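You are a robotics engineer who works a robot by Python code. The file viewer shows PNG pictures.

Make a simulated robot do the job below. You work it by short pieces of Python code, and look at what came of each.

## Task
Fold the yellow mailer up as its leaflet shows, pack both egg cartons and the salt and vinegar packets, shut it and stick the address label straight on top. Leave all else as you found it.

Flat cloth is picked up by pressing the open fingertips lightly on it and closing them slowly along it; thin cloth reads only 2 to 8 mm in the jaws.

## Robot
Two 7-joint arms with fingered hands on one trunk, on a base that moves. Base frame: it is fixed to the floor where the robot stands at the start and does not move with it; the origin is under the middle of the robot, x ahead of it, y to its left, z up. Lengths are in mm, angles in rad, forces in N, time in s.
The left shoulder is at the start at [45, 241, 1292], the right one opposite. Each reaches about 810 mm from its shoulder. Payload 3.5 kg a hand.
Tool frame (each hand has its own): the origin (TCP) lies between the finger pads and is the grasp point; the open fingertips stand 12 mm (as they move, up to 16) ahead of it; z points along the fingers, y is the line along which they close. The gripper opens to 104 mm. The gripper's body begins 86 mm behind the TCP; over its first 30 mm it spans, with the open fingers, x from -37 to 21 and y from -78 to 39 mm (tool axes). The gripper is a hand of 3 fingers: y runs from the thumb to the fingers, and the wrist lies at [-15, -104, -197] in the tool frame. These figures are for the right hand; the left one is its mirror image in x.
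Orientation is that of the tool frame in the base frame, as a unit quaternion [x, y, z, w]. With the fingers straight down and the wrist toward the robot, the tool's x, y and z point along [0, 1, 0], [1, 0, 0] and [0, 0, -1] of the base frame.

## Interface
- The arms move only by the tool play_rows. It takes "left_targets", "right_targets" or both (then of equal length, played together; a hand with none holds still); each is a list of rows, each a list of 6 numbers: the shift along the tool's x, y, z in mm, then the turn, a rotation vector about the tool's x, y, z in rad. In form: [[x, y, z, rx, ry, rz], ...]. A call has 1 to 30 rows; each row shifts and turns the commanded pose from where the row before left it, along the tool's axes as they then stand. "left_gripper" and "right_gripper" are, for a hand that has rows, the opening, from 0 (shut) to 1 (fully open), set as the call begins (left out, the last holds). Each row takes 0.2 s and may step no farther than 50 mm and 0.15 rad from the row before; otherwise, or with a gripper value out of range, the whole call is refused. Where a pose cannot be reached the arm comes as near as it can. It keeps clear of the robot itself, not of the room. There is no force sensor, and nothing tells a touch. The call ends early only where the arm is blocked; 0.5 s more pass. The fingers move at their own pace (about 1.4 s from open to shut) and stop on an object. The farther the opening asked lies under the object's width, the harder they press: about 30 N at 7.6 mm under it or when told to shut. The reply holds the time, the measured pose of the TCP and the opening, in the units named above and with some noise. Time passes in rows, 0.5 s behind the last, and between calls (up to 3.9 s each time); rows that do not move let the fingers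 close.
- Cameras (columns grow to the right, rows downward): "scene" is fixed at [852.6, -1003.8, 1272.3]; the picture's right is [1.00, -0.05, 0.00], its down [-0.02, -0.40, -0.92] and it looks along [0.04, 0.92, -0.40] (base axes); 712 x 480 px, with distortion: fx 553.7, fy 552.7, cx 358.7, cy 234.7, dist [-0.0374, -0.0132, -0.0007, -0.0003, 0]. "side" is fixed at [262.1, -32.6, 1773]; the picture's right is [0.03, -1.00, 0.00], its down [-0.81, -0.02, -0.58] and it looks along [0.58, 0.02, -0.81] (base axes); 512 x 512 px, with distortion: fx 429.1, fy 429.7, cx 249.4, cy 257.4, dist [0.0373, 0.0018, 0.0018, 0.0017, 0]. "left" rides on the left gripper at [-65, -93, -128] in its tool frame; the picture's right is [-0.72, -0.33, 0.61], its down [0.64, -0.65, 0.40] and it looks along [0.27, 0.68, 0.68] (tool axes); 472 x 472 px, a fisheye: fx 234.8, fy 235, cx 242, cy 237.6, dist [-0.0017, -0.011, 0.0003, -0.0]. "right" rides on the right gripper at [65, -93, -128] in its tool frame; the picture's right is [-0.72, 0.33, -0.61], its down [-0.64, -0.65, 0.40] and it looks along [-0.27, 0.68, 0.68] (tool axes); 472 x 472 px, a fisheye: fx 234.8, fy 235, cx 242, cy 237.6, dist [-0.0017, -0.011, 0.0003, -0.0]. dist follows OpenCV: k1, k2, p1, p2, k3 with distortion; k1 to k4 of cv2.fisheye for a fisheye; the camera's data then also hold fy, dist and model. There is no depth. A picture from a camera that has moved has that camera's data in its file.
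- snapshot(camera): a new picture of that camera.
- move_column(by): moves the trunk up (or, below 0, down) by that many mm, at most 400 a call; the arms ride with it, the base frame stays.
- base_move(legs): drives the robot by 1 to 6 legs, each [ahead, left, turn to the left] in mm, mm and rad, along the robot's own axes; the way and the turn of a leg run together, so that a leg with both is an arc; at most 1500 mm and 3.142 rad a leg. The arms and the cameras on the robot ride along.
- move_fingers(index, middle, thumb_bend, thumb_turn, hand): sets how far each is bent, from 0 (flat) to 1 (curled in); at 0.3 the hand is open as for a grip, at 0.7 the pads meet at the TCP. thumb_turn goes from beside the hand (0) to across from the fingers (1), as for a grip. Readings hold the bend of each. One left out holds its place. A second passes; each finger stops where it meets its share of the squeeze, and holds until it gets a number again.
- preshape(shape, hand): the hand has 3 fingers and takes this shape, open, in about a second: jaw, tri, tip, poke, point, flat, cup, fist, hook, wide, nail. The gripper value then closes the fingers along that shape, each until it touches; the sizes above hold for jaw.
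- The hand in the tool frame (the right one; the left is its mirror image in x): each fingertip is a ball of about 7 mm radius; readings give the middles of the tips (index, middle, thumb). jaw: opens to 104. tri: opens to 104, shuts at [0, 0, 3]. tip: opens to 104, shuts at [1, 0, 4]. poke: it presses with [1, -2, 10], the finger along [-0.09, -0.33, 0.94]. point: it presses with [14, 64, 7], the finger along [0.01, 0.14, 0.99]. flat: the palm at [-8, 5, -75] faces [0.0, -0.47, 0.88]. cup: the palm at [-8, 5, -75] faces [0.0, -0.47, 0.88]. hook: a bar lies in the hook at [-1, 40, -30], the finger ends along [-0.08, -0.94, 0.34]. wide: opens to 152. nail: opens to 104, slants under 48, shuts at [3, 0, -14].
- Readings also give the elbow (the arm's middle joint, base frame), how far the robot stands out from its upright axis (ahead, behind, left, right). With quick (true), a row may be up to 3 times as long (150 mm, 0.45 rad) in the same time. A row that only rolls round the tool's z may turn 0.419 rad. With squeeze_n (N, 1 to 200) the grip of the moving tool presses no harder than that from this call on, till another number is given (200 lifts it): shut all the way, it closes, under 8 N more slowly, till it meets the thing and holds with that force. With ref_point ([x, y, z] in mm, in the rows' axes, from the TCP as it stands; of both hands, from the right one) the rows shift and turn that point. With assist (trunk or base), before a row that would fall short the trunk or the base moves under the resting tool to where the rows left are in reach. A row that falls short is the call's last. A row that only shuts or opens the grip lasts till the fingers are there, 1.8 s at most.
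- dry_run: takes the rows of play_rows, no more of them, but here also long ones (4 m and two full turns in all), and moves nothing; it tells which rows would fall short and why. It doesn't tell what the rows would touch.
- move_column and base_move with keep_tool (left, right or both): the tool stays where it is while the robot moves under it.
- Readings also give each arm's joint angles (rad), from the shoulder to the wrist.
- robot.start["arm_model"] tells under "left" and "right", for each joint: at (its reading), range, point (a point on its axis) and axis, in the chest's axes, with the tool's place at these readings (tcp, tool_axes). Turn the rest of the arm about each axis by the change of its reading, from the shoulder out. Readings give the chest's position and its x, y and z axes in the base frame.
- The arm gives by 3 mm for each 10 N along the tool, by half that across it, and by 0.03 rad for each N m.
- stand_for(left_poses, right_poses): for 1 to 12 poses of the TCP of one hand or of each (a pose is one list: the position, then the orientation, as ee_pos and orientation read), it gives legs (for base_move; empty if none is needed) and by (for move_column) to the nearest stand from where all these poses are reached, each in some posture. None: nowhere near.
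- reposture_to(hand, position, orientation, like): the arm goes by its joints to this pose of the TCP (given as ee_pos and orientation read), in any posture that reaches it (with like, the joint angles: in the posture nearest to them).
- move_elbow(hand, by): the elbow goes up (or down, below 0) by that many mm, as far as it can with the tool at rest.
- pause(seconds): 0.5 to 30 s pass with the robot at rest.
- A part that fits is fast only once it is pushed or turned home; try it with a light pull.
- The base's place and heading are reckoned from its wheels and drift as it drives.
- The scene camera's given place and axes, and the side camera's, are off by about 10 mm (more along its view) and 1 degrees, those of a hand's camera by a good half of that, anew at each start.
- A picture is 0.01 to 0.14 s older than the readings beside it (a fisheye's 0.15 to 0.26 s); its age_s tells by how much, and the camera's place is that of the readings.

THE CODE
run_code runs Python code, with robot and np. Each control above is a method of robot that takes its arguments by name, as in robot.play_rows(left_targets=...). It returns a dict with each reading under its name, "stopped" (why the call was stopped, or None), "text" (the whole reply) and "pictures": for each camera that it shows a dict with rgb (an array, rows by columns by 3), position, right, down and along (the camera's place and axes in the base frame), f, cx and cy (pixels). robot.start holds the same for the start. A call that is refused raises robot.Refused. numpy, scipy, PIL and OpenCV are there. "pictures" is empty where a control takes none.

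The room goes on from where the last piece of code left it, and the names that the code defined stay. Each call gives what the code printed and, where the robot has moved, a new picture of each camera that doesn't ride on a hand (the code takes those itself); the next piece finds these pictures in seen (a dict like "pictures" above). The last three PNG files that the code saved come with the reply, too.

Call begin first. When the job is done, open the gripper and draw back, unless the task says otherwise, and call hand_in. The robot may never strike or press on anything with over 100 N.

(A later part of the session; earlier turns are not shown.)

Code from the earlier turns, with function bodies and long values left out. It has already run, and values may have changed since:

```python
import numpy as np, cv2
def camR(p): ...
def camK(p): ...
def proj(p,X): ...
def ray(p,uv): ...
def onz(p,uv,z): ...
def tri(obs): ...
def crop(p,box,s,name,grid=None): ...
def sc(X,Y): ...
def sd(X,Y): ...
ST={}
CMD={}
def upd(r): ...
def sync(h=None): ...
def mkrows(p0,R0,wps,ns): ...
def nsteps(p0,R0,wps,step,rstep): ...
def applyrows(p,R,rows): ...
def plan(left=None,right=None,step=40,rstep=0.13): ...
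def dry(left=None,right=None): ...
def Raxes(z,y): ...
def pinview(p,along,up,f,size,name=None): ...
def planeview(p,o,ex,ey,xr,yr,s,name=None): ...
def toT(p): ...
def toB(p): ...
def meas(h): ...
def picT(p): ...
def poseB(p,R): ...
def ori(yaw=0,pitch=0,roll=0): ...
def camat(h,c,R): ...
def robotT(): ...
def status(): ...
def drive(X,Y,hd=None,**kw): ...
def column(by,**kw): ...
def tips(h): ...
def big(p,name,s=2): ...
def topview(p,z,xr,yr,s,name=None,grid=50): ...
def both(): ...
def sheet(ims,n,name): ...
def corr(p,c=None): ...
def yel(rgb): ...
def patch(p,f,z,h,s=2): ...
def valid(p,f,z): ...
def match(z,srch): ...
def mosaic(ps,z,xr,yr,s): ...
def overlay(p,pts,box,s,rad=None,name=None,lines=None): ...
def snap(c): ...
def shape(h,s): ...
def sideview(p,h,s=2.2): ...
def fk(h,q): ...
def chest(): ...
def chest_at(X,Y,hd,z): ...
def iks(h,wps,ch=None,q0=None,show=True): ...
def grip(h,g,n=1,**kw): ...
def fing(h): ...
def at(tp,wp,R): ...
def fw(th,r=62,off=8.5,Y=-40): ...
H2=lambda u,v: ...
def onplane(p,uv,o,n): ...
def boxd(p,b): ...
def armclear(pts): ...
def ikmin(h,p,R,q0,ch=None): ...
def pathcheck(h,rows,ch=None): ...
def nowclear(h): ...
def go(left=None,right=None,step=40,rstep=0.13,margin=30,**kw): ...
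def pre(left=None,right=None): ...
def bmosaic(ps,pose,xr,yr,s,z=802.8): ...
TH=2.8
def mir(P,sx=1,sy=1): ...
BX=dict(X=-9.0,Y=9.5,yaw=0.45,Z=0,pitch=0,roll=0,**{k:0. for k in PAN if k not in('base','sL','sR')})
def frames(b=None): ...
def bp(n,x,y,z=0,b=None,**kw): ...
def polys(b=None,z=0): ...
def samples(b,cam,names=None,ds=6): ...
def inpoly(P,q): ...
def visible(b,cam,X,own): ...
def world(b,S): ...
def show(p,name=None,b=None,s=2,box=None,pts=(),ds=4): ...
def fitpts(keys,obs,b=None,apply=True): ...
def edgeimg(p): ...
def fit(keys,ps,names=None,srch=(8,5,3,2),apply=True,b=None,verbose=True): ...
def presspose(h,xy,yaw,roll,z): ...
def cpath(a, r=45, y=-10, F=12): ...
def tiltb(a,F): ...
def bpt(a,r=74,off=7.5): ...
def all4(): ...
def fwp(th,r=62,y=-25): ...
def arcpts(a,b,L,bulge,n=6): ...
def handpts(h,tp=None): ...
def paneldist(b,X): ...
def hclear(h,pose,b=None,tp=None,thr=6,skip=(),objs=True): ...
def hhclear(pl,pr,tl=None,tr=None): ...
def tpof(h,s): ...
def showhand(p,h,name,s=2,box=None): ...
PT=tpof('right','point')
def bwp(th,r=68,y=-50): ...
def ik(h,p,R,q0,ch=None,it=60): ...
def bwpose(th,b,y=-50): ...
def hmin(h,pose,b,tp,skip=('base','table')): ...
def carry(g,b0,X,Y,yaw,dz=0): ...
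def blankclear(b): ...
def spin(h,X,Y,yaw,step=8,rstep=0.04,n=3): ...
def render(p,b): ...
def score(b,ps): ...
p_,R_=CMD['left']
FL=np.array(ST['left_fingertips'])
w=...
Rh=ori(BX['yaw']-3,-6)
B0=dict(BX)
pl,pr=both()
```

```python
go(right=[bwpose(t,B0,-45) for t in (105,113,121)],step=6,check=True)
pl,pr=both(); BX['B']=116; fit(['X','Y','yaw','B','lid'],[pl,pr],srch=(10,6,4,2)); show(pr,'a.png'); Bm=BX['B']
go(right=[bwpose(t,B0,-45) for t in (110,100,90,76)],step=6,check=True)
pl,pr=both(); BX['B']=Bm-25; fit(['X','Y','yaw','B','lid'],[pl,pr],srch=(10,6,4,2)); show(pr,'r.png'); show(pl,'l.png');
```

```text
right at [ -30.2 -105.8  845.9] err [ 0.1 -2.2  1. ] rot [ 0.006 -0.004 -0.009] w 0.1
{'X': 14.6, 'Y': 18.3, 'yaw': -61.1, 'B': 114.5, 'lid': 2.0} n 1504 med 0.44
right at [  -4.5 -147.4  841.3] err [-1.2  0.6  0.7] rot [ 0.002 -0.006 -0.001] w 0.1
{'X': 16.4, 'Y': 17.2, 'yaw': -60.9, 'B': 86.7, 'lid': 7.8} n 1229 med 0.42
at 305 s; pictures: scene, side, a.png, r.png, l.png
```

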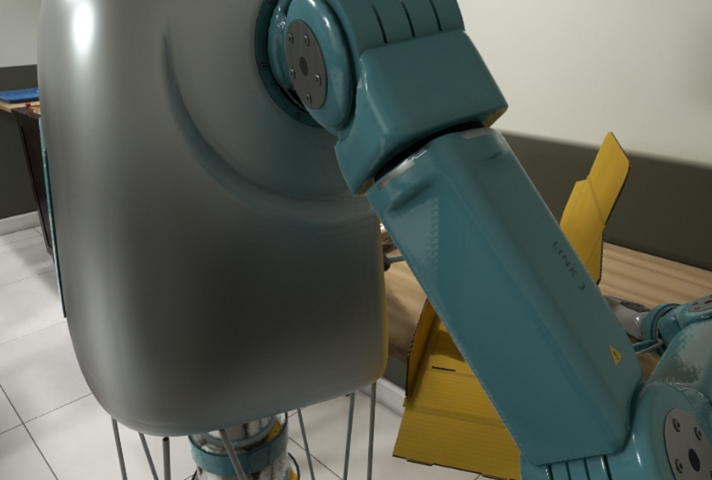

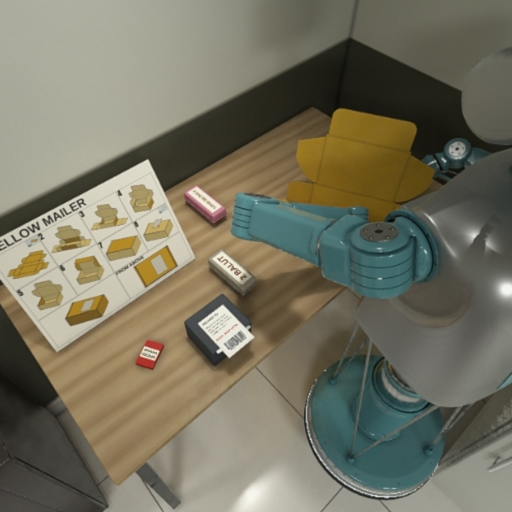

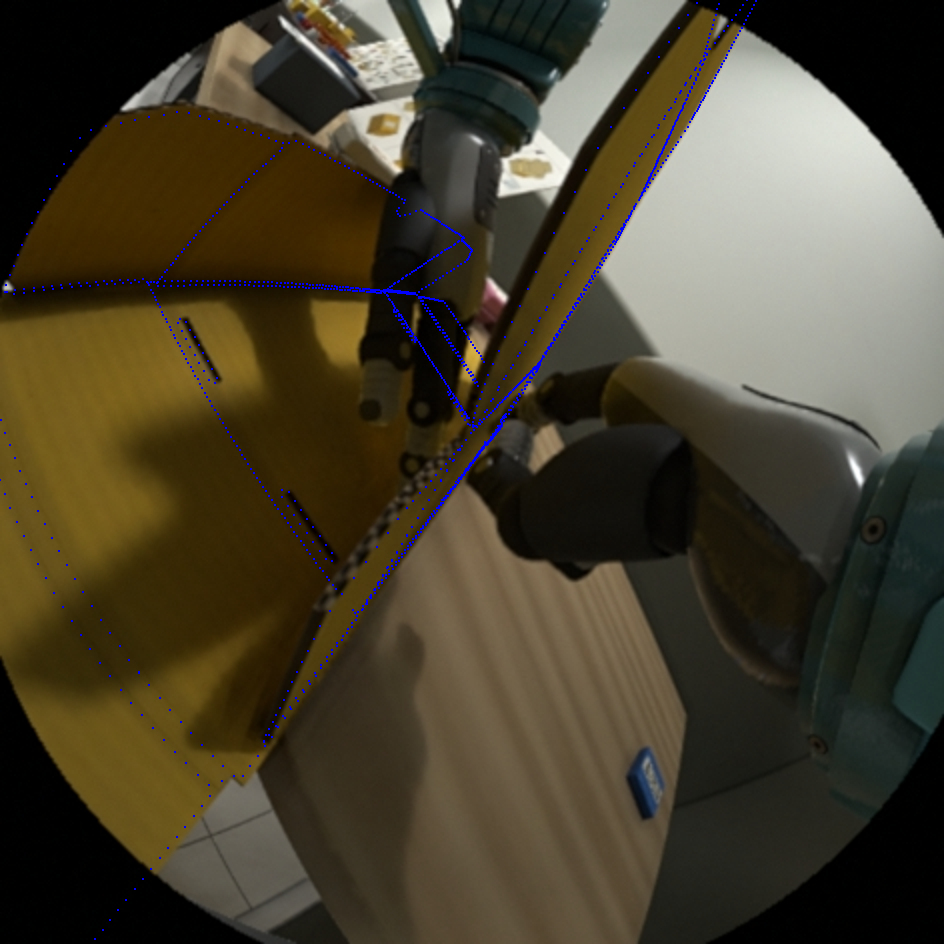

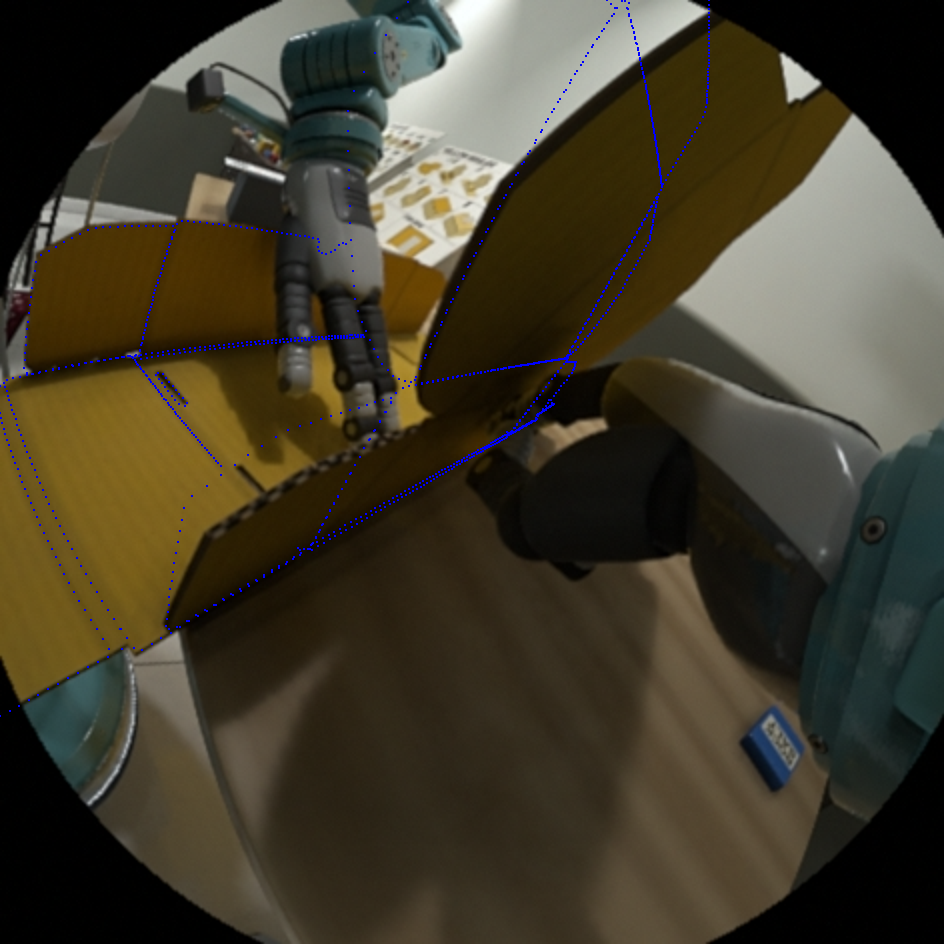

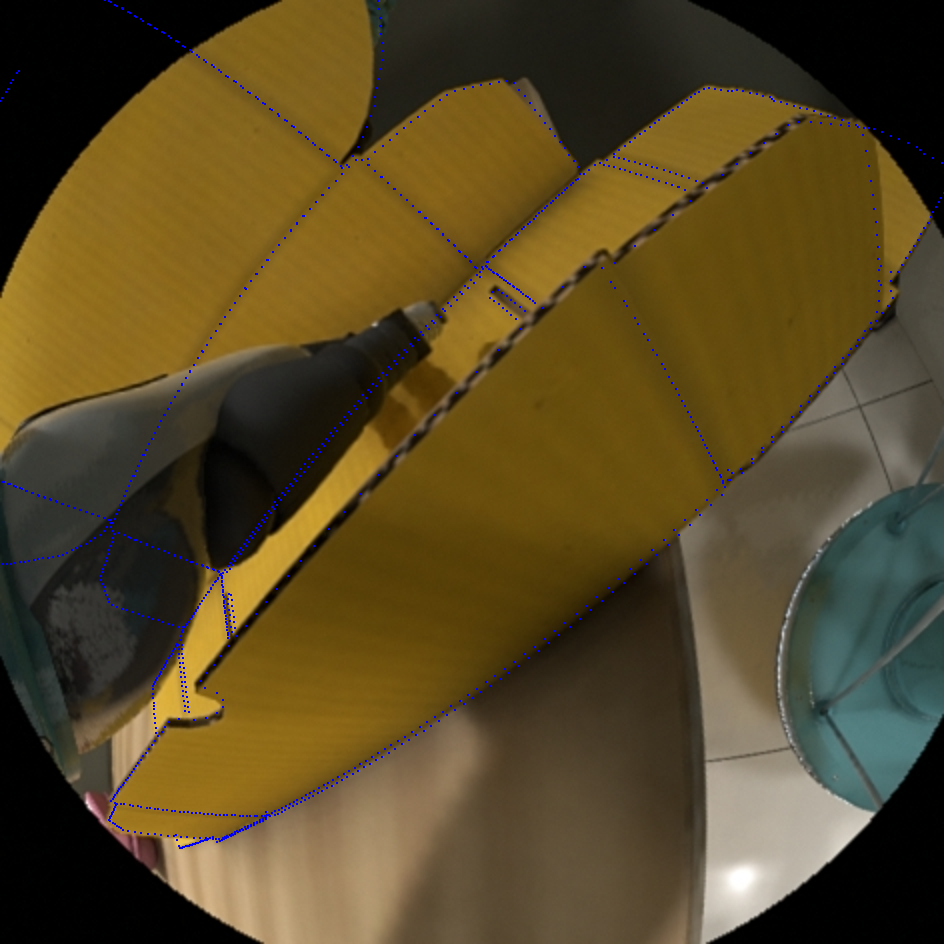

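```python
BX.update(B=76,lid=0); fit(['X','Y','yaw','B','lid'],[pl,pr],srch=(10,6,4,2)); print(hclear('right',meas('right'),thr=15)); fing('right')
go(right=[bwpose(t,B0,-45) for t in (66,56)],step=6,check=True)
ps=all4(); pl,pr=ps[:2]
for B_ in (60,68,76,84): print(B_,score(dict(BX,B=B_,lid=0),ps))
show(pr,'r.png'); show(pl,'l.png');
```

```text
{'X': 15.4, 'Y': 16.7, 'yaw': -61.0, 'B': 75.8, 'lid': 0.6} n 1520 med 0.45
index_tip~B:0 index_d~B:1 index_d~lid:2 index~lid:5 index~B:7 index_tip~lid:10 thumb_tip~lid:11 thumb_tip~B:11 thumb_d~B:15 thumb_d~lid:15
right point [0.29, 1.0, 1.0, 0.87] [[14.4, 62.8, 0.1], [-9.2, -6.9, -58.0], [17.6, 31.0, -27.4]] 0.1
right at [   5.9 -162.5  826.2] err [-0.5  1.6  0.9] rot [ 0.006 -0.003 -0.001] w 0.1
60 163696
68 173750
76 179049
84 172061
at 308 s; pictures: scene, side, r.png, l.png
```

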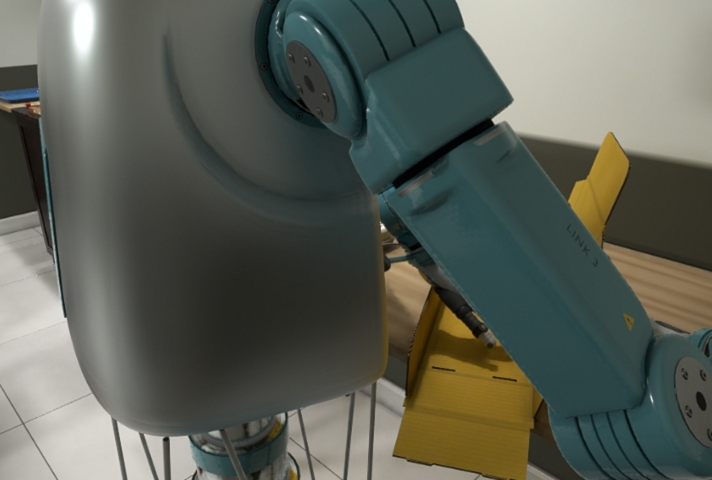

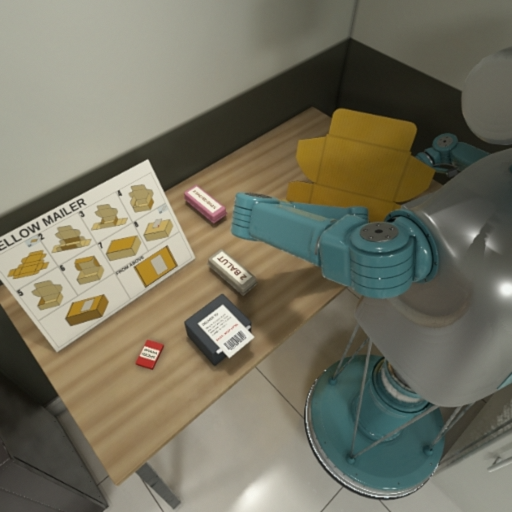

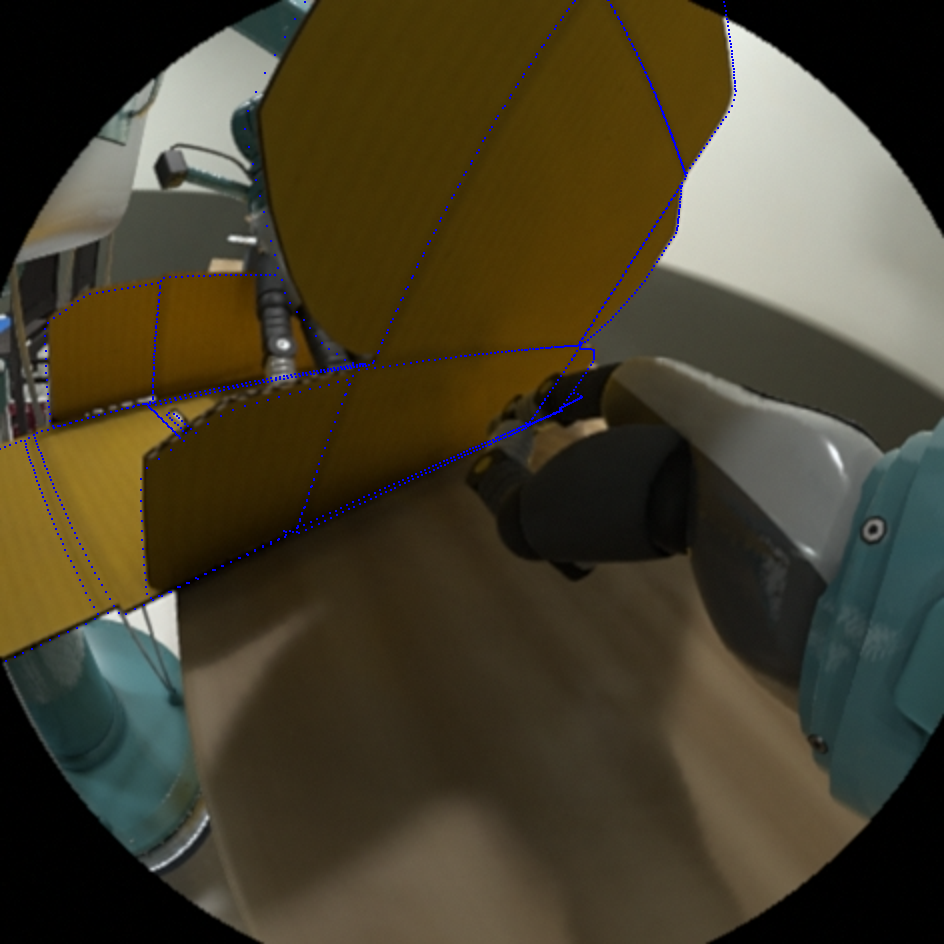

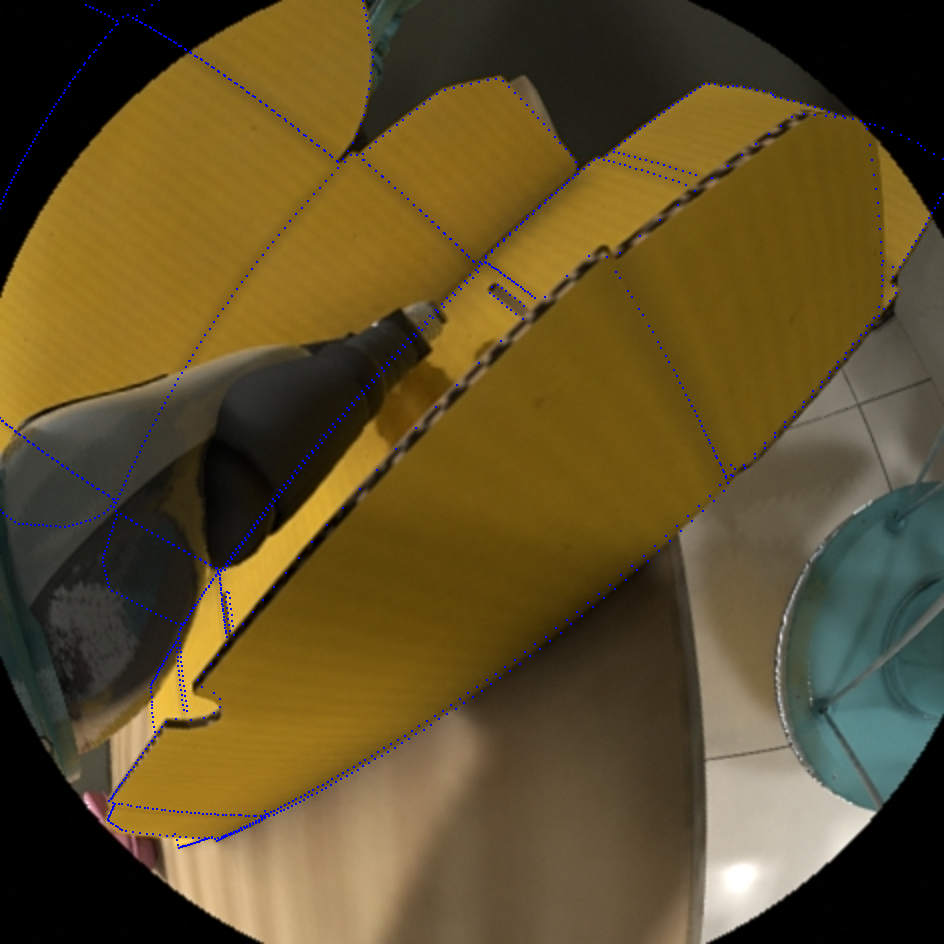

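```python
def bwpose(th,b,y=-50): return at(PT[0],bp('B',79+68,y,-TH-7,b,B=th),ori(b['yaw']+106,20,np.interp(th,[40,95,120,140],[42,0,-12,-24])))
for t in (125,132,138): print(t,hclear('right',bwpose(t,B0,-48),dict(B0,B=t-6),thr=8),'|',hclear('left',meas('left'),dict(BX,B=t-6),thr=8,skip=('base','table')),hhclear(meas('left'),bwpose(t,B0,-48)))
go(right=[bwpose(t,B0,-48) for t in (70,85,100,115,125,133)],step=8,check=True)
upd(robot.pause(seconds=6))
ps=all4(); pl,pr=ps[:2]; BX.update(B=126,lid=0); fit(['X','Y','yaw','B','lid'],ps,srch=(10,6,4,2)); show(pr,'a.png'); Bm=BX['B']
go(right=[bwpose(t,B0,-48) for t in (120,105,90,70)],step=6,check=True)
ps=all4(); pl,pr=ps[:2]
def scan(key,vals,ps):
    s=[score(dict(BX,**{key:v}),ps) for v in vals]; BX[key]=float(vals[int(np.argmax(s))]); return BX[key]
BX['lid']=0; scan('B',np.arange(70,110,4),ps); fit(['X','Y','yaw','B','lid'],ps,srch=(6,4,2)); show(pr,'r.png');
```

```text
125 index_tip~B:-7 index_d~B:-5 index_d~lid:-2 thumb_tip~B:-1 thumb_d~B:-1 thumb_tip~lid:0 index~lid:0 thumb~B:1 index~B:1 thumb~eBR:3 thumb_d~lid:5 | middle_tip~B:-2 middle_d~B:1 index_d~B:3 index~B:4 thumb~F:5 index_tip~B:5 middle~B:5 (6, 'index', 'index_tip')
132 index_tip~B:-7 index_d~B:-4 thumb_d~B:-2 index_d~lid:-2 thumb_tip~B:-2 thumb~B:-1 thumb_tip~lid:-0 thumb~eBR:1 index~lid:1 index~B:2 thumb_d~lid:5 thumb~lid:8 | middle_tip~B:-3 index~B:-2 middle_d~B:-2 index_d~B:-1 middle~B:1 wrist~tuck:2 index_tip~B:3 index~lid:4 thumb~F:5 (-1, 'index', 'index_tip')
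138 index_tip~B:-7 index_d~B:-4 thumb_d~B:-4 thumb~B:-3 thumb_tip~B:-2 index_d~lid:-1 thumb~eBR:-0 thumb_tip~lid:-0 index~lid:2 index~B:2 thumb_d~lid:4 thumb~lid:7 | wrist~tuck:-27 ring~lid:-10 index~B:-8 wrist~lid:-8 ring~tuck:-6 index_d~B:-5 middle_d~B:-5 index~lid:-5 middle_tip~B:-4 middle~B:-4 palm~lid:-1 index_tip~B:0 middle~lid:0 thumb~F:5 (-6, 'index', 'index_tip')
right at [-38.1 -98.2 842.7] err [ 1.6 -3.8  3.3] rot [ 0.007 -0.008 -0.019] w 95.8
{'X': 15.4, 'Y': 18.6, 'yaw': -61.4, 'B': 123.4, 'lid': 3.0} n 1841 med 0.49
right at [  -3.9 -156.8  837.4] err [-1.1 -2.1  0.6] rot [-0.003 -0.004 -0.   ] w 95.9
{'X': 16.9, 'Y': 16.5, 'yaw': -61.2, 'B': 99.2, 'lid': 1.4} n 2059 med 0.36
at 323 s; pictures: scene, side, a.png, r.png
```

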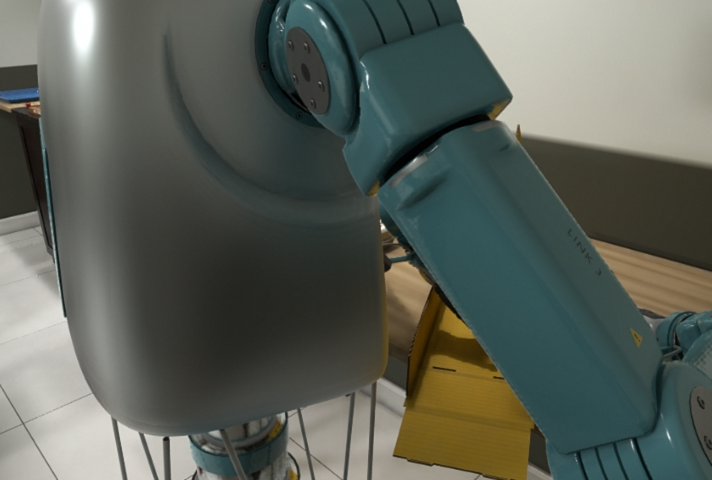

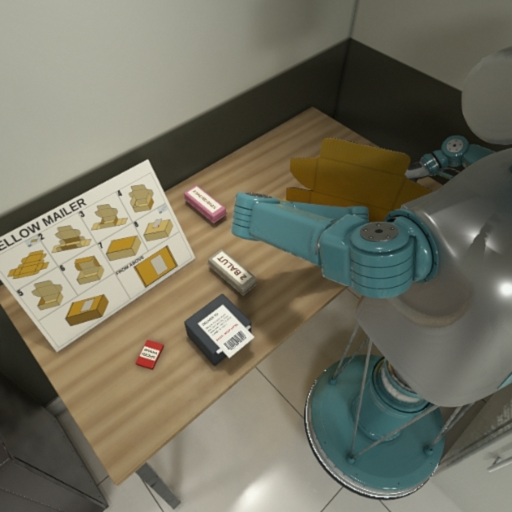

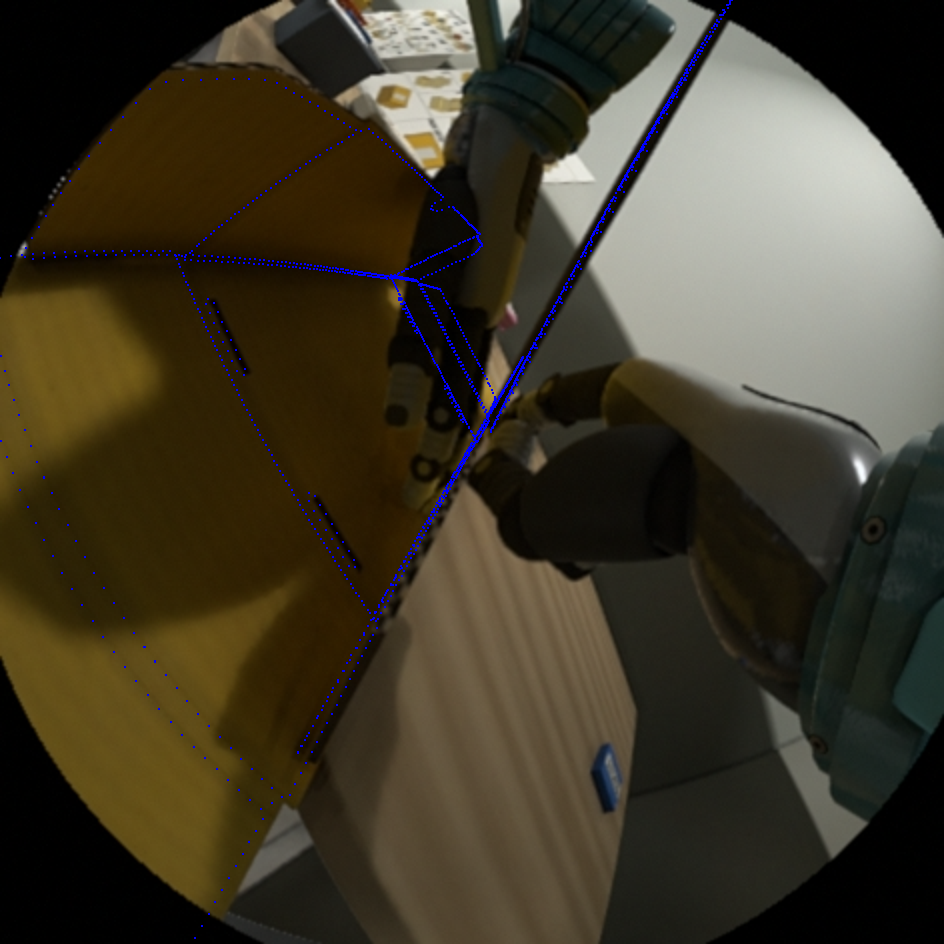

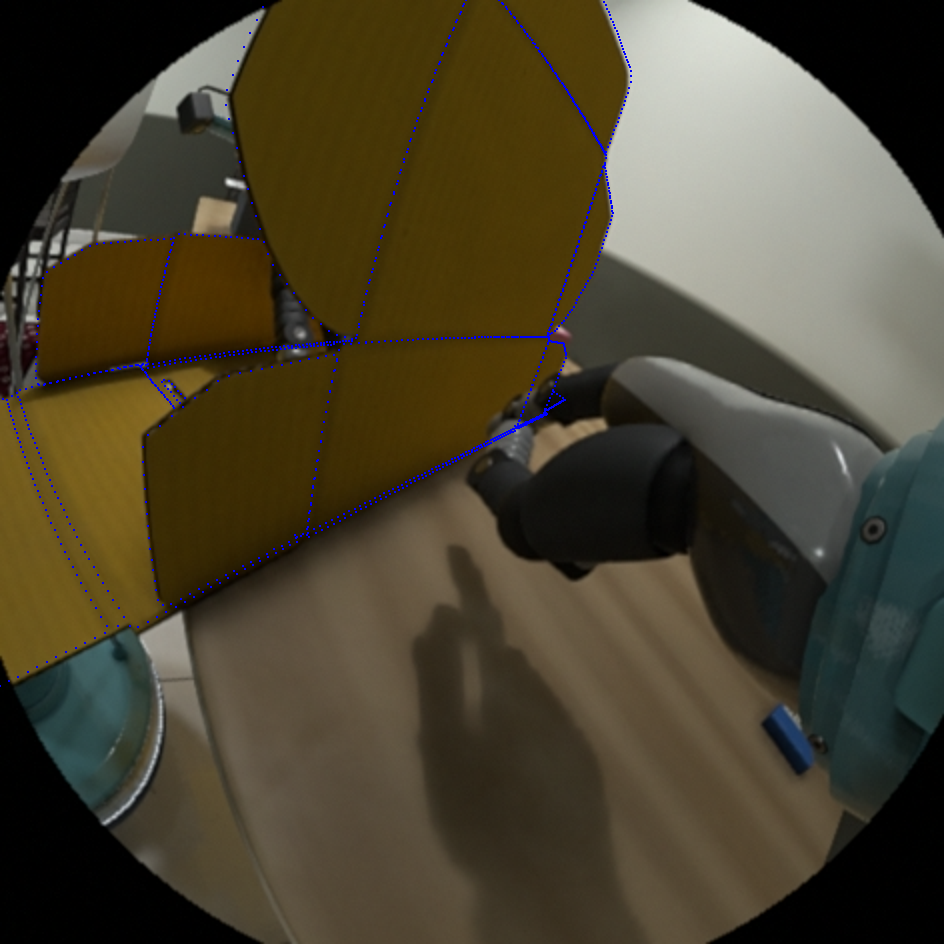

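```python
B0=dict(BX)
Rh=ori(BX['yaw']-15,-22)
hl=at(FL[1],bp('base',15,-20,1),Rh)
print(hclear('left',hl,thr=15,skip=('base','table')))
wl=[at(FL[1],bp('base',55,-33,25),CMD['left'][1]),at(FL[1],bp('base',15,-20,25),Rh),hl]; pre(left=wl)
def lidpush(Bv,lv,y=-55): return at(PT[0],bp('lid',163+110,y,7,B0,B=Bv,lid=lv),ori(B0['yaw']+55,25,0))
wr=[at(PT[0],bp('base',150,-200,70),ori(B0['yaw']+90,20,10)),at(PT[0],bp('base',120,-260,130),ori(B0['yaw']+75,20,0)),at(PT[0],bp('base',10,-240,190),ori(B0['yaw']+60,25,0)),at(PT[0],bp('base',10,-70,190),ori(B0['yaw']+55,25,0)),lidpush(99,1),lidpush(66,-18)]
def pathclear(h,wps,b=None,tp=None,thr=8,skip=(),other=None):
    rows=plan(**{h:wps},step=15)[h]; p,R=CMD[h]; out={}; hh=(999,)
    for r in rows:
        p,R=applyrows(p,R,[r])
        for s in hclear(h,(p,R),b,tp,thr,skip).split():
            k,v=s.split(':'); out[k]=min(out.get(k,99),float(v))
        o=other or CMD['left' if h=='right' else 'right']
        hh=min(hh,hhclear((p,R),o) if h=='left' else hhclear(o,(p,R)))
    print(h,'path:',sorted(out.items(),key=lambda a:a[1])[:8],'other hand',hh)
pathclear('right',wr[:4],other=hl,thr=15); pre(right=wr[:3]); pre(right=wr)
```

```text
thumb~F:-11
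left ((141.01331832833125, 'table'), np.float64(4.0403407830398724e-13), array([  54.,  345., 1194.]), array([ 1.54,  0.33, -2.15,  1.94,  0.98, -0.86,  0.8 ]))
every row is in reach
right path: [] other hand (85, 'ring', 'index_tip')
right ((-60.0, 'microwave'), np.float64(160.81600822253472), array([-590.,   46., 1126.]), array([-1.13, -0.38,  0.36,  2.49,  1.37, -0.82, -1.37]))
right hand would fall short: row 3 (row 3: joint 1, 4 at its end (1 is at the shoulder); short by 119.0 mm and 0.244 rad; the last pose is in reach with the trunk moved by 100.0 mm; with assist the robot looks for a place from which the rows are in reach)
right ((-60.0, 'microwave'), np.float64(219.33395582590066), array([-408.,  -59.,  953.]), array([-0.19, -0.17,  0.09,  2.42,  0.21, -1.09, -0.35]))
right hand would fall short: row 3, 4, 5, 6 (row 3: joint 1, 4 at its end (1 is at the shoulder); short by 119.0 mm and 0.244 rad; another posture of the arm reaches the last pose; with assist the robot looks for a place from which the rows are in reach)
at 323 s; pictures: scene, side
```

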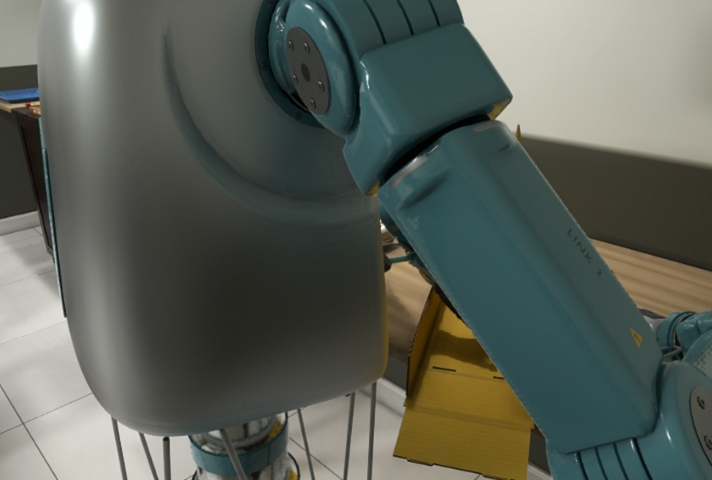

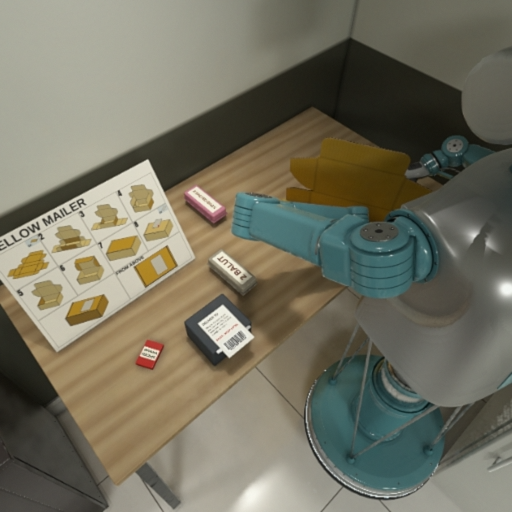

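```python
def earpose(h,ear,a,b,ryaw,pitch,r=62,zz=45,shape_='point',roll=0):
    sx=1 if ear[1]=='B' else -1; sy=1 if ear[2]=='L' else -1
    P_=bp(ear,sx*(79+zz),sy*(120+r),-TH-7,b,**{ear:a})
    return at(tpof(h,shape_)[0],P_,ori(b['yaw']+ryaw,pitch,roll))
b=dict(BX,X=40,Y=0,yaw=0,F=87,B=87,lid=0)
c2=chest_at(-355,70,0,1250)
qn={'right':[0.55,0.3,-0.4,1.7,0.4,-1.3,0.2],'left':[0.55,0.3,-0.4,1.7,0.4,-1.3,0.2]}
for h,ear,s in (('right','eBR',1),('left','eBL',-1)):
  for ry,pt in ((80,10),(60,10),(45,20),(30,10)):
    P_=[earpose(h,ear,a,b,s*ry,pt) for a in (0,45,90,125)]
    print(ear,ry,pt,[hclear(h,q,dict(b,**{ear:a}),tpof(h,'point'),thr=3) for q,a in zip(P_,(0,45,90,125))])
    o=iks(h,P_[::-1],c2,qn[h],show=False); print('   ',[(round(a[1]),a[0][[3,5]].round(1).tolist(),round(armclear(a[2])[0])) for a in o])
```

```text
eBR 80 10 ['index~eBR:-2 index_d~eBR:-2 index_tip~eBR:0', 'index_tip~eBR:0 index_d~eBR:0', 'index_tip~eBR:-0 index_d~eBR:1', 'index_tip~eBR:-0 index_d~eBR:1']
    [(0, [1.6, -1.2], 97), (0, [1.5, -1.2], 79), (0, [1.3, -1.3], 68), (0, [1.0, -1.4], 82)]
eBR 60 10 ['index~eBR:-4 index_d~eBR:-3 index_tip~eBR:0', 'index_d~eBR:-0 index_tip~eBR:0 index~eBR:2', 'index_tip~eBR:0 index_d~eBR:1', 'index_tip~eBR:-0 index_d~eBR:1']
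    [(0, [1.8, -0.9], 82), (0, [1.8, -0.9], 66), (0, [1.6, -1.0], 64), (0, [1.4, -1.1], 73)]
eBR 45 20 ['index~eBR:-8 index_d~eBR:-5 index_tip~eBR:0', 'index_d~eBR:-1 index_tip~eBR:0 index~eBR:0', 'index_tip~eBR:0 index_d~eBR:3', 'index_tip~eBR:-0']
    [(0, [1.9, -0.5], 69), (0, [1.9, -0.4], 43), (0, [1.8, -0.5], 51), (0, [1.6, -0.7], 71)]
eBR 30 10 ['index~eBR:-7 index_d~eBR:-4 index_tip~eBR:0', 'index~eBR:-2 index_d~eBR:-2 index_tip~eBR:0', 'index_tip~eBR:0 index_d~eBR:1', 'index_tip~eBR:-0 index_d~eBR:2']
    [(0, [2.2, -0.9], 110), (0, [2.2, -0.8], 78), (0, [2.0, -0.6], 52), (0, [1.9, -0.6], 57)]
eBL 80 10 ['index~eBL:-2 index_d~eBL:-2 index_tip~eBL:0', 'index_tip~eBL:0 index_d~eBL:0', 'index_tip~eBL:-0 index_d~eBL:1', 'index_tip~eBL:-0 index_d~eBL:1']
    [(0, [1.6, -1.1], 63), (0, [1.7, -1.1], 75), (0, [1.5, -1.1], 79), (0, [1.3, -1.2], 76)]
eBL 60 10 ['index~eBL:-4 index_d~eBL:-3 index_tip~eBL:0', 'index_d~eBL:-0 index_tip~eBL:0 index~eBL:2', 'index_tip~eBL:0 index_d~eBL:1', 'index_tip~eBL:-0 index_d~eBL:1']
    [(0, [1.9, -1.0], 84), (0, [1.9, -0.9], 90), (0, [1.8, -0.9], 82), (0, [1.6, -0.9], 79)]
eBL 45 20 ['index~eBL:-8 index_d~eBL:-5 index_tip~eBL:0', 'index_d~eBL:-1 index_tip~eBL:0 index~eBL:0', 'index_tip~eBL:0 index_d~eBL:3', 'index_tip~eBL:-0']
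    [(0, [2.0, -0.7], 107), (0, [2.0, -0.6], 93), (0, [1.9, -0.5], 65), (0, [1.8, -0.5], 53)]
eBL 30 10 ['index~eBL:-7 index_d~eBL:-4 index_tip~eBL:0', 'index~eBL:-2 index_d~eBL:-2 index_tip~eBL:0', 'index_tip~eBL:0 index_d~eBL:1', 'index_tip~eBL:-0 index_d~eBL:2']
    [(0, [2.1, -1.1], 135), (0, [2.2, -1.0], 139), (0, [2.1, -0.9], 114), (0, [2.0, -0.9], 93)]
at 323 s; pictures: none, as the robot has not moved
```

```python
wr=[at(PT[0],bp('base',160,-170,70),ori(B0['yaw']+95,20,10)),at(PT[0],(40,-300,900),ori(25,10,0))]
pathclear('right',wr); pre(right=wr); go(right=wr,step=25)
wl=[at(FL[1],bp('base',50,-33,30),CMD['left'][1]),at(FL[1],bp('base',20,0,120),ori(BX['yaw']-5,-6)),(bp('F',-162.5-60,45,-1.4),ori(BX['yaw'],0))]
pathclear('left',wl[:2],skip=('base',)); print(hclear('left',wl[2],thr=20)); pre(left=wl[:2])
go(left=wl[:2],step=20); shape('left','poke'); go(left=wl[2],check=True); shape('left','jaw'); grip('left',0.4,5)
pl,pr=both(); fit(['X','Y','yaw','F','B','lid'],[pl,pr]); show(pl,'l.png'); show(pr,'r.png'); print(hclear('left',CMD['left'],thr=20))
```

```text
right path: [] other hand (65, 'index_d', 'index_tip')
right ((48.45126514625622, 'wallR'), np.float64(5.204517299511677e-13), array([-404., -390., 1115.]), array([ 0.14,  1.14, -0.28,  1.75,  1.57, -0.72, -0.66]))
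every row is in reach
right at [ -11.2 -340.4  890.7] err [-0.  -2.1  1.6] rot [ 0.    -0.001 -0.004] w 95.9
right clearance now (48.71266324415092, 'wallR') [-407. -388. 1113.]
left path: [('thumb~F', 0.0), ('middle_tip~table', 5.0)] other hand (248, 'index_tip', 'index_tip')
middle_tip~lid:7 middle_d~lid:15 index_tip~lid:15 index_d~lid:18
left ((130.9821178143286, 'table'), np.float64(5.695942142509986e-13), array([  47.,  422., 1212.]), array([ 1.58,  0.6 , -1.99,  2.3 ,  0.69, -0.97,  1.1 ]))
every row is in reach
left at [-27.   92.7 913.6] err [ 0.1  0.6 -0.4] rot [ 0.001  0.002 -0.001] w 0.3
left at [ 22.9  99.5 944.4] err [ 0.7 -0.7 -0.3] rot [ 0.     0.    -0.003] w 0.3
{'X': 17.5, 'Y': 16.9, 'yaw': -61.4, 'F': 92.1, 'B': 100.5, 'lid': 0.2} n 1411 med 0.28
at 334 s; pictures: scene, side, l.png, r.png
```

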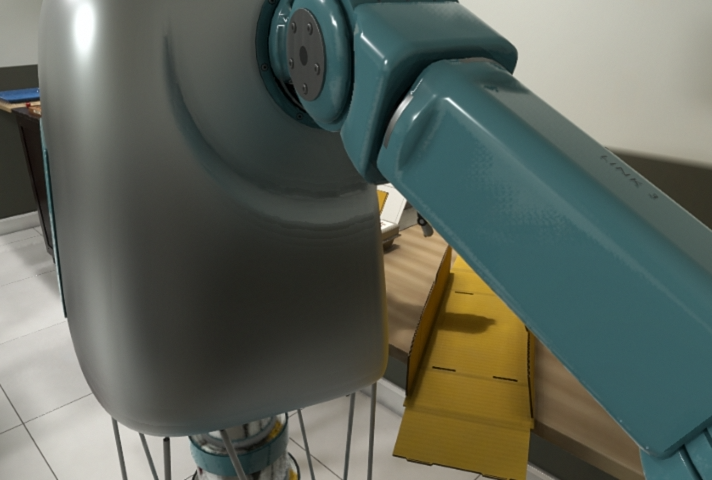

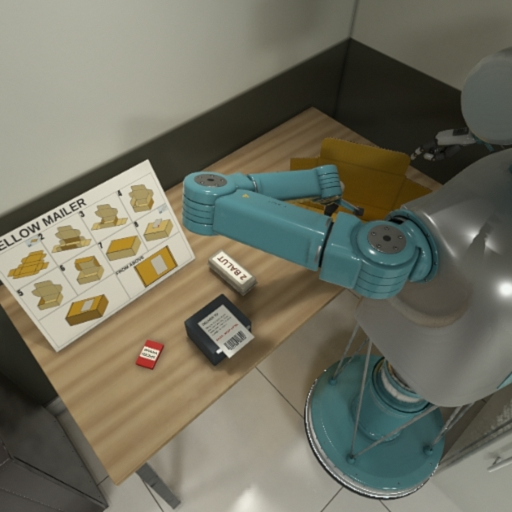

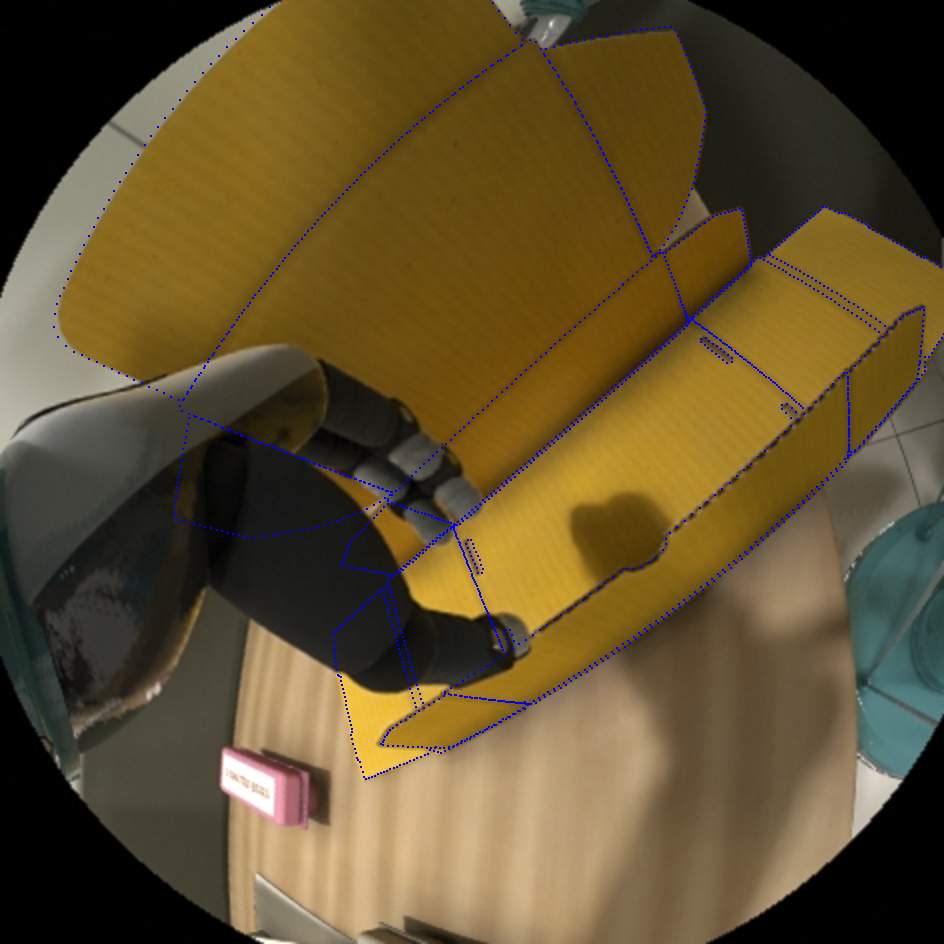

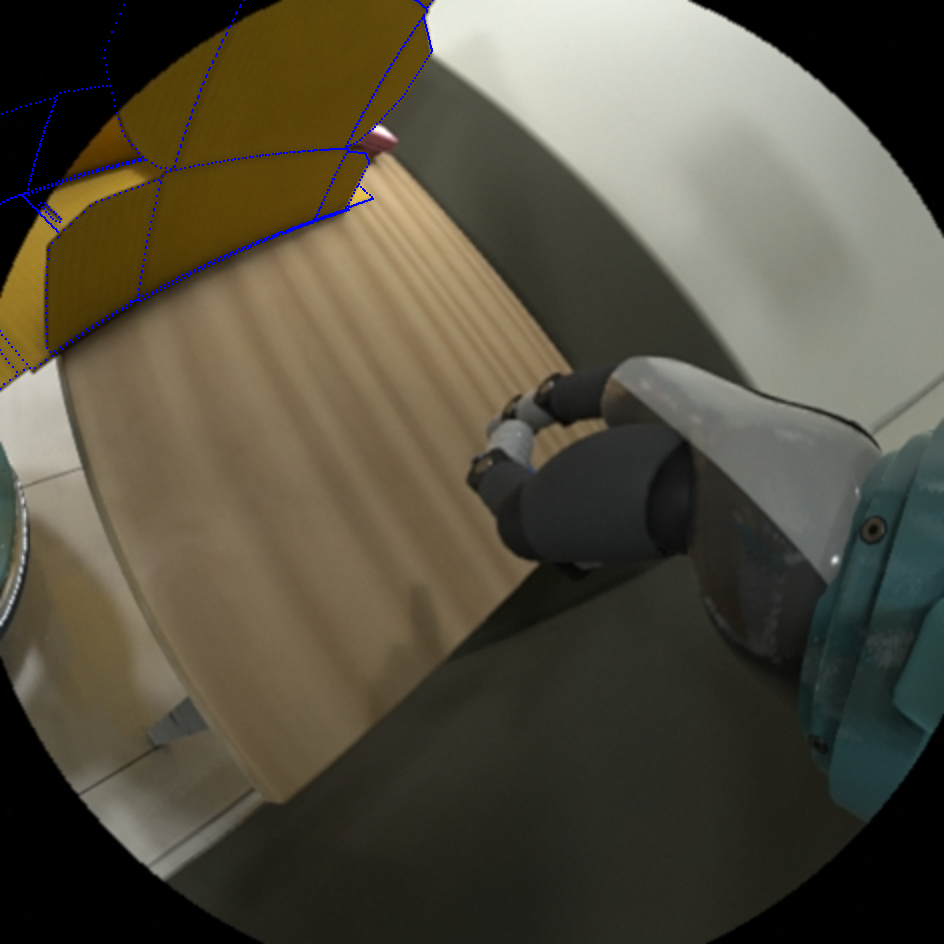

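```python
def elbow(h,by):
    r=upd(robot.move_elbow(hand=h,by=by)); print(h,'elbow',toT(ST[h+'_elbow']).round(),nowclear(h),r['stopped'],ST[h+'_joint angles'],(meas(h)[0]-CMD[h][0]).round(1))
elbow('right',-90); elbow('left',-120)
go(left=(bp('F',-140,55,-1.4),ori(BX['yaw'],0)),step=20,check=True)
grip('left',0,8,squeeze_n=30); fing('left')
pl,pr=spin('left',30,-5,-32); show(pl,'l.png'); status()
```

```text
right elbow [-395. -324. 1023.] (66.17677084643458, 'wallR') None [0.089, 0.73, 0.154, 1.751, 1.274, -1.157, -0.737] [-0.7 -2.1 -0.1]
left elbow [  -8.  475. 1107.] (164.01524170492075, 'printer') None [1.028, 0.754, -1.283, 2.29, 0.733, -1.21, 0.654] [ 1.   0.5 -0.5]
left at [ 29.2 111.4 862.3] err [ 0.2  0.8 -0.1] rot [ 0.002 -0.     0.   ] w 42.3
left jaw [0.71, 0.71, 0.69, 1.0] [[-4.8, 3.7, 3.9], [12.6, 2.7, 2.9], [0.2, -9.6, 2.3]] 0.0
left at [ -4.8  82.5 862.1] err [ 1.2  0.2 -0.3] rot [ 0.    -0.002  0.001] w 0.0
{'X': 29.6, 'Y': -4.5, 'yaw': -33.8, 'F': 90.8, 'B': 100.5} n 1589 med 0.38
{'balut': 38, 'pink': 49, 'blue': 176, 'printer': 137, 'robot': 316}
t 345.9 robot -359 127 -14.8 chest [-325.  117. 1246.]
left [ -4.7  82.7 862.1] z [ 0.  0. -1.] y [ 0.85 -0.53  0.  ] w 0.0 elb [ -60.  426. 1021.] q [0.686, 0.518, -1.326, 2.213, 0.12, -1.525, 1.126]
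right [ -11.7 -340.3  888.6] z [ 0.16  0.07 -0.98] y [0.89 0.41 0.18] w 95.9 elb [-395. -324. 1023.] q [0.089, 0.731, 0.152, 1.754, 1.274, -1.155, -0.733]
at 346 s; pictures: scene, side, l.png
```

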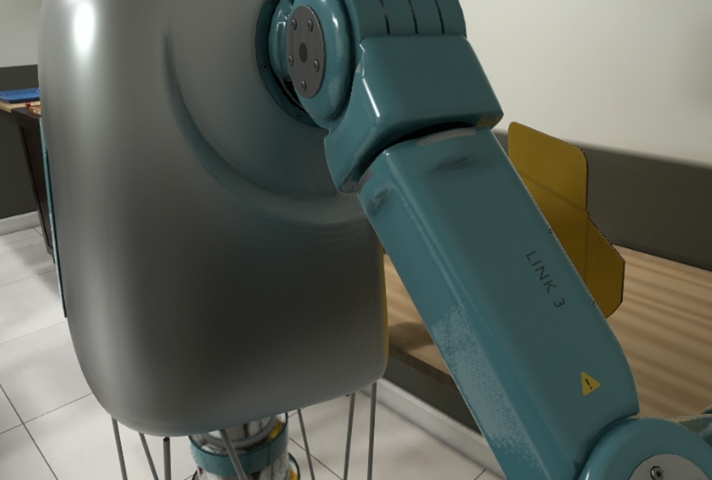

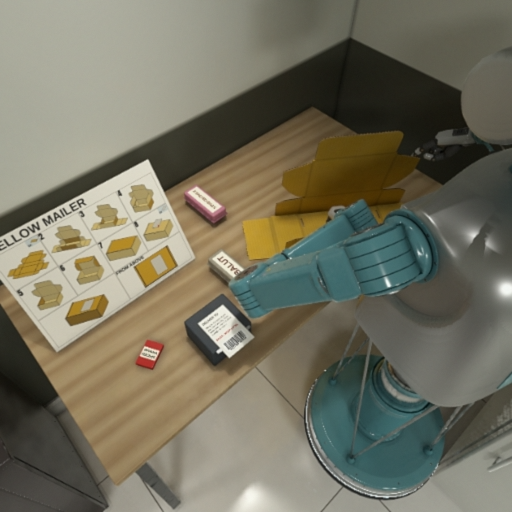

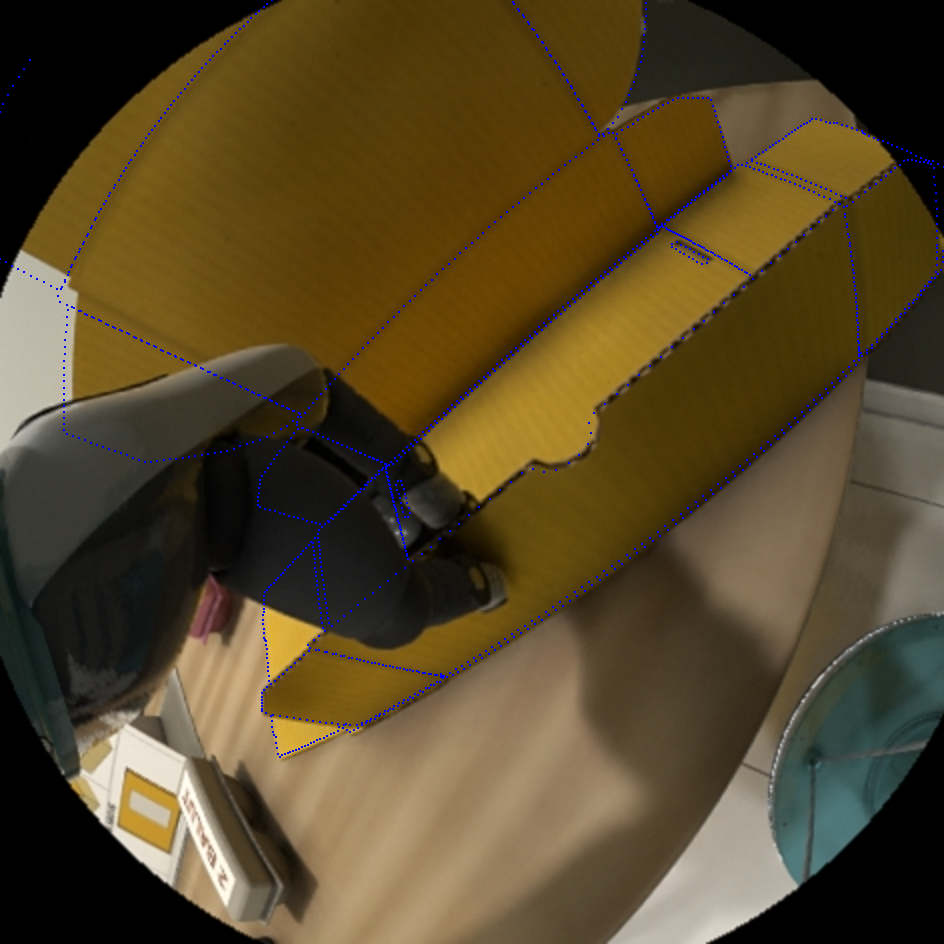

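```python
fit(['X','Y','yaw','F','B','lid'],[pl,pr],srch=(10,6,4,2))
drive(-362,105,0,keep_tool='both'); status(); print(nowclear('right'),nowclear('left'))
pl,pr=both(); fit(['X','Y','yaw','F','B','lid'],[pl,pr],srch=(10,6,4,2))
pl,pr=spin('left',38,-8,-15)
pl,pr=spin('left',42,-5,0); show(pl,'l.png'); show(pr,'r.png'); status()
```

```text
{'X': 29.9, 'Y': -4.6, 'yaw': -33.9, 'F': 90.6, 'B': 101.2, 'lid': -1.7} n 1594 med 0.37
t 349.5 robot -363 104 0.3 chest [-327.  105. 1246.]
left [ -6.   82.6 862. ] z [-0.  0. -1.] y [ 0.85 -0.53 -0.  ] w 0.0 elb [-121.  428. 1021.] q [0.775, 0.361, -1.374, 2.063, 0.232, -1.405, 0.946]
right [ -11.5 -339.6  889.5] z [ 0.16  0.08 -0.98] y [0.89 0.42 0.18] w 95.9 elb [-400. -332. 1037.] q [-0.415, 0.66, 0.628, 1.95, 1.34, -1.096, -0.724]
(65.96850376254838, 'wallR') (94.28316324583957, 'printer')
{'X': 31.0, 'Y': -2.7, 'yaw': -32.3, 'F': 92.3, 'B': 101.1, 'lid': -6.8} n 1712 med 0.39
left at [-22.7  64.7 861.7] err [-0.   2.2 -0.3] rot [-0.004 -0.001  0.001] w 0.0
{'X': 37.2, 'Y': -7.1, 'yaw': -14.5, 'F': 92.9, 'B': 99.3} n 1768 med 0.37
{'balut': 23, 'pink': 114, 'blue': 103, 'printer': 115, 'robot': 335}
left at [-33.7  48.4 861.7] err [-0.3  1.  -0.3] rot [-0.002 -0.001 -0.004] w 0.0
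{'X': 41.8, 'Y': -7.2, 'yaw': -1.4, 'F': 93.9, 'B': 99.1} n 1672 med 0.33
{'balut': 27, 'pink': 170, 'blue': 41, 'printer': 119, 'robot': 327}
t 357.1 robot -363 104 0.3 chest [-327.  105. 1247.]
left [-34.3  48.5 863.1] z [-0.  0. -1.] y [ 1.   -0.01 -0.  ] w 0.0 elb [-155.  334.  985.] q [0.623, 0.054, -1.391, 1.934, -0.112, -1.852, 1.351]
right [ -11.3 -339.5  889.6] z [ 0.16  0.08 -0.98] y [0.89 0.42 0.18] w 95.9 elb [-396. -333. 1035.] q [-0.414, 0.66, 0.627, 1.948, 1.34, -1.096, -0.726]
at 357 s; pictures: scene, side, l.png, r.png
```

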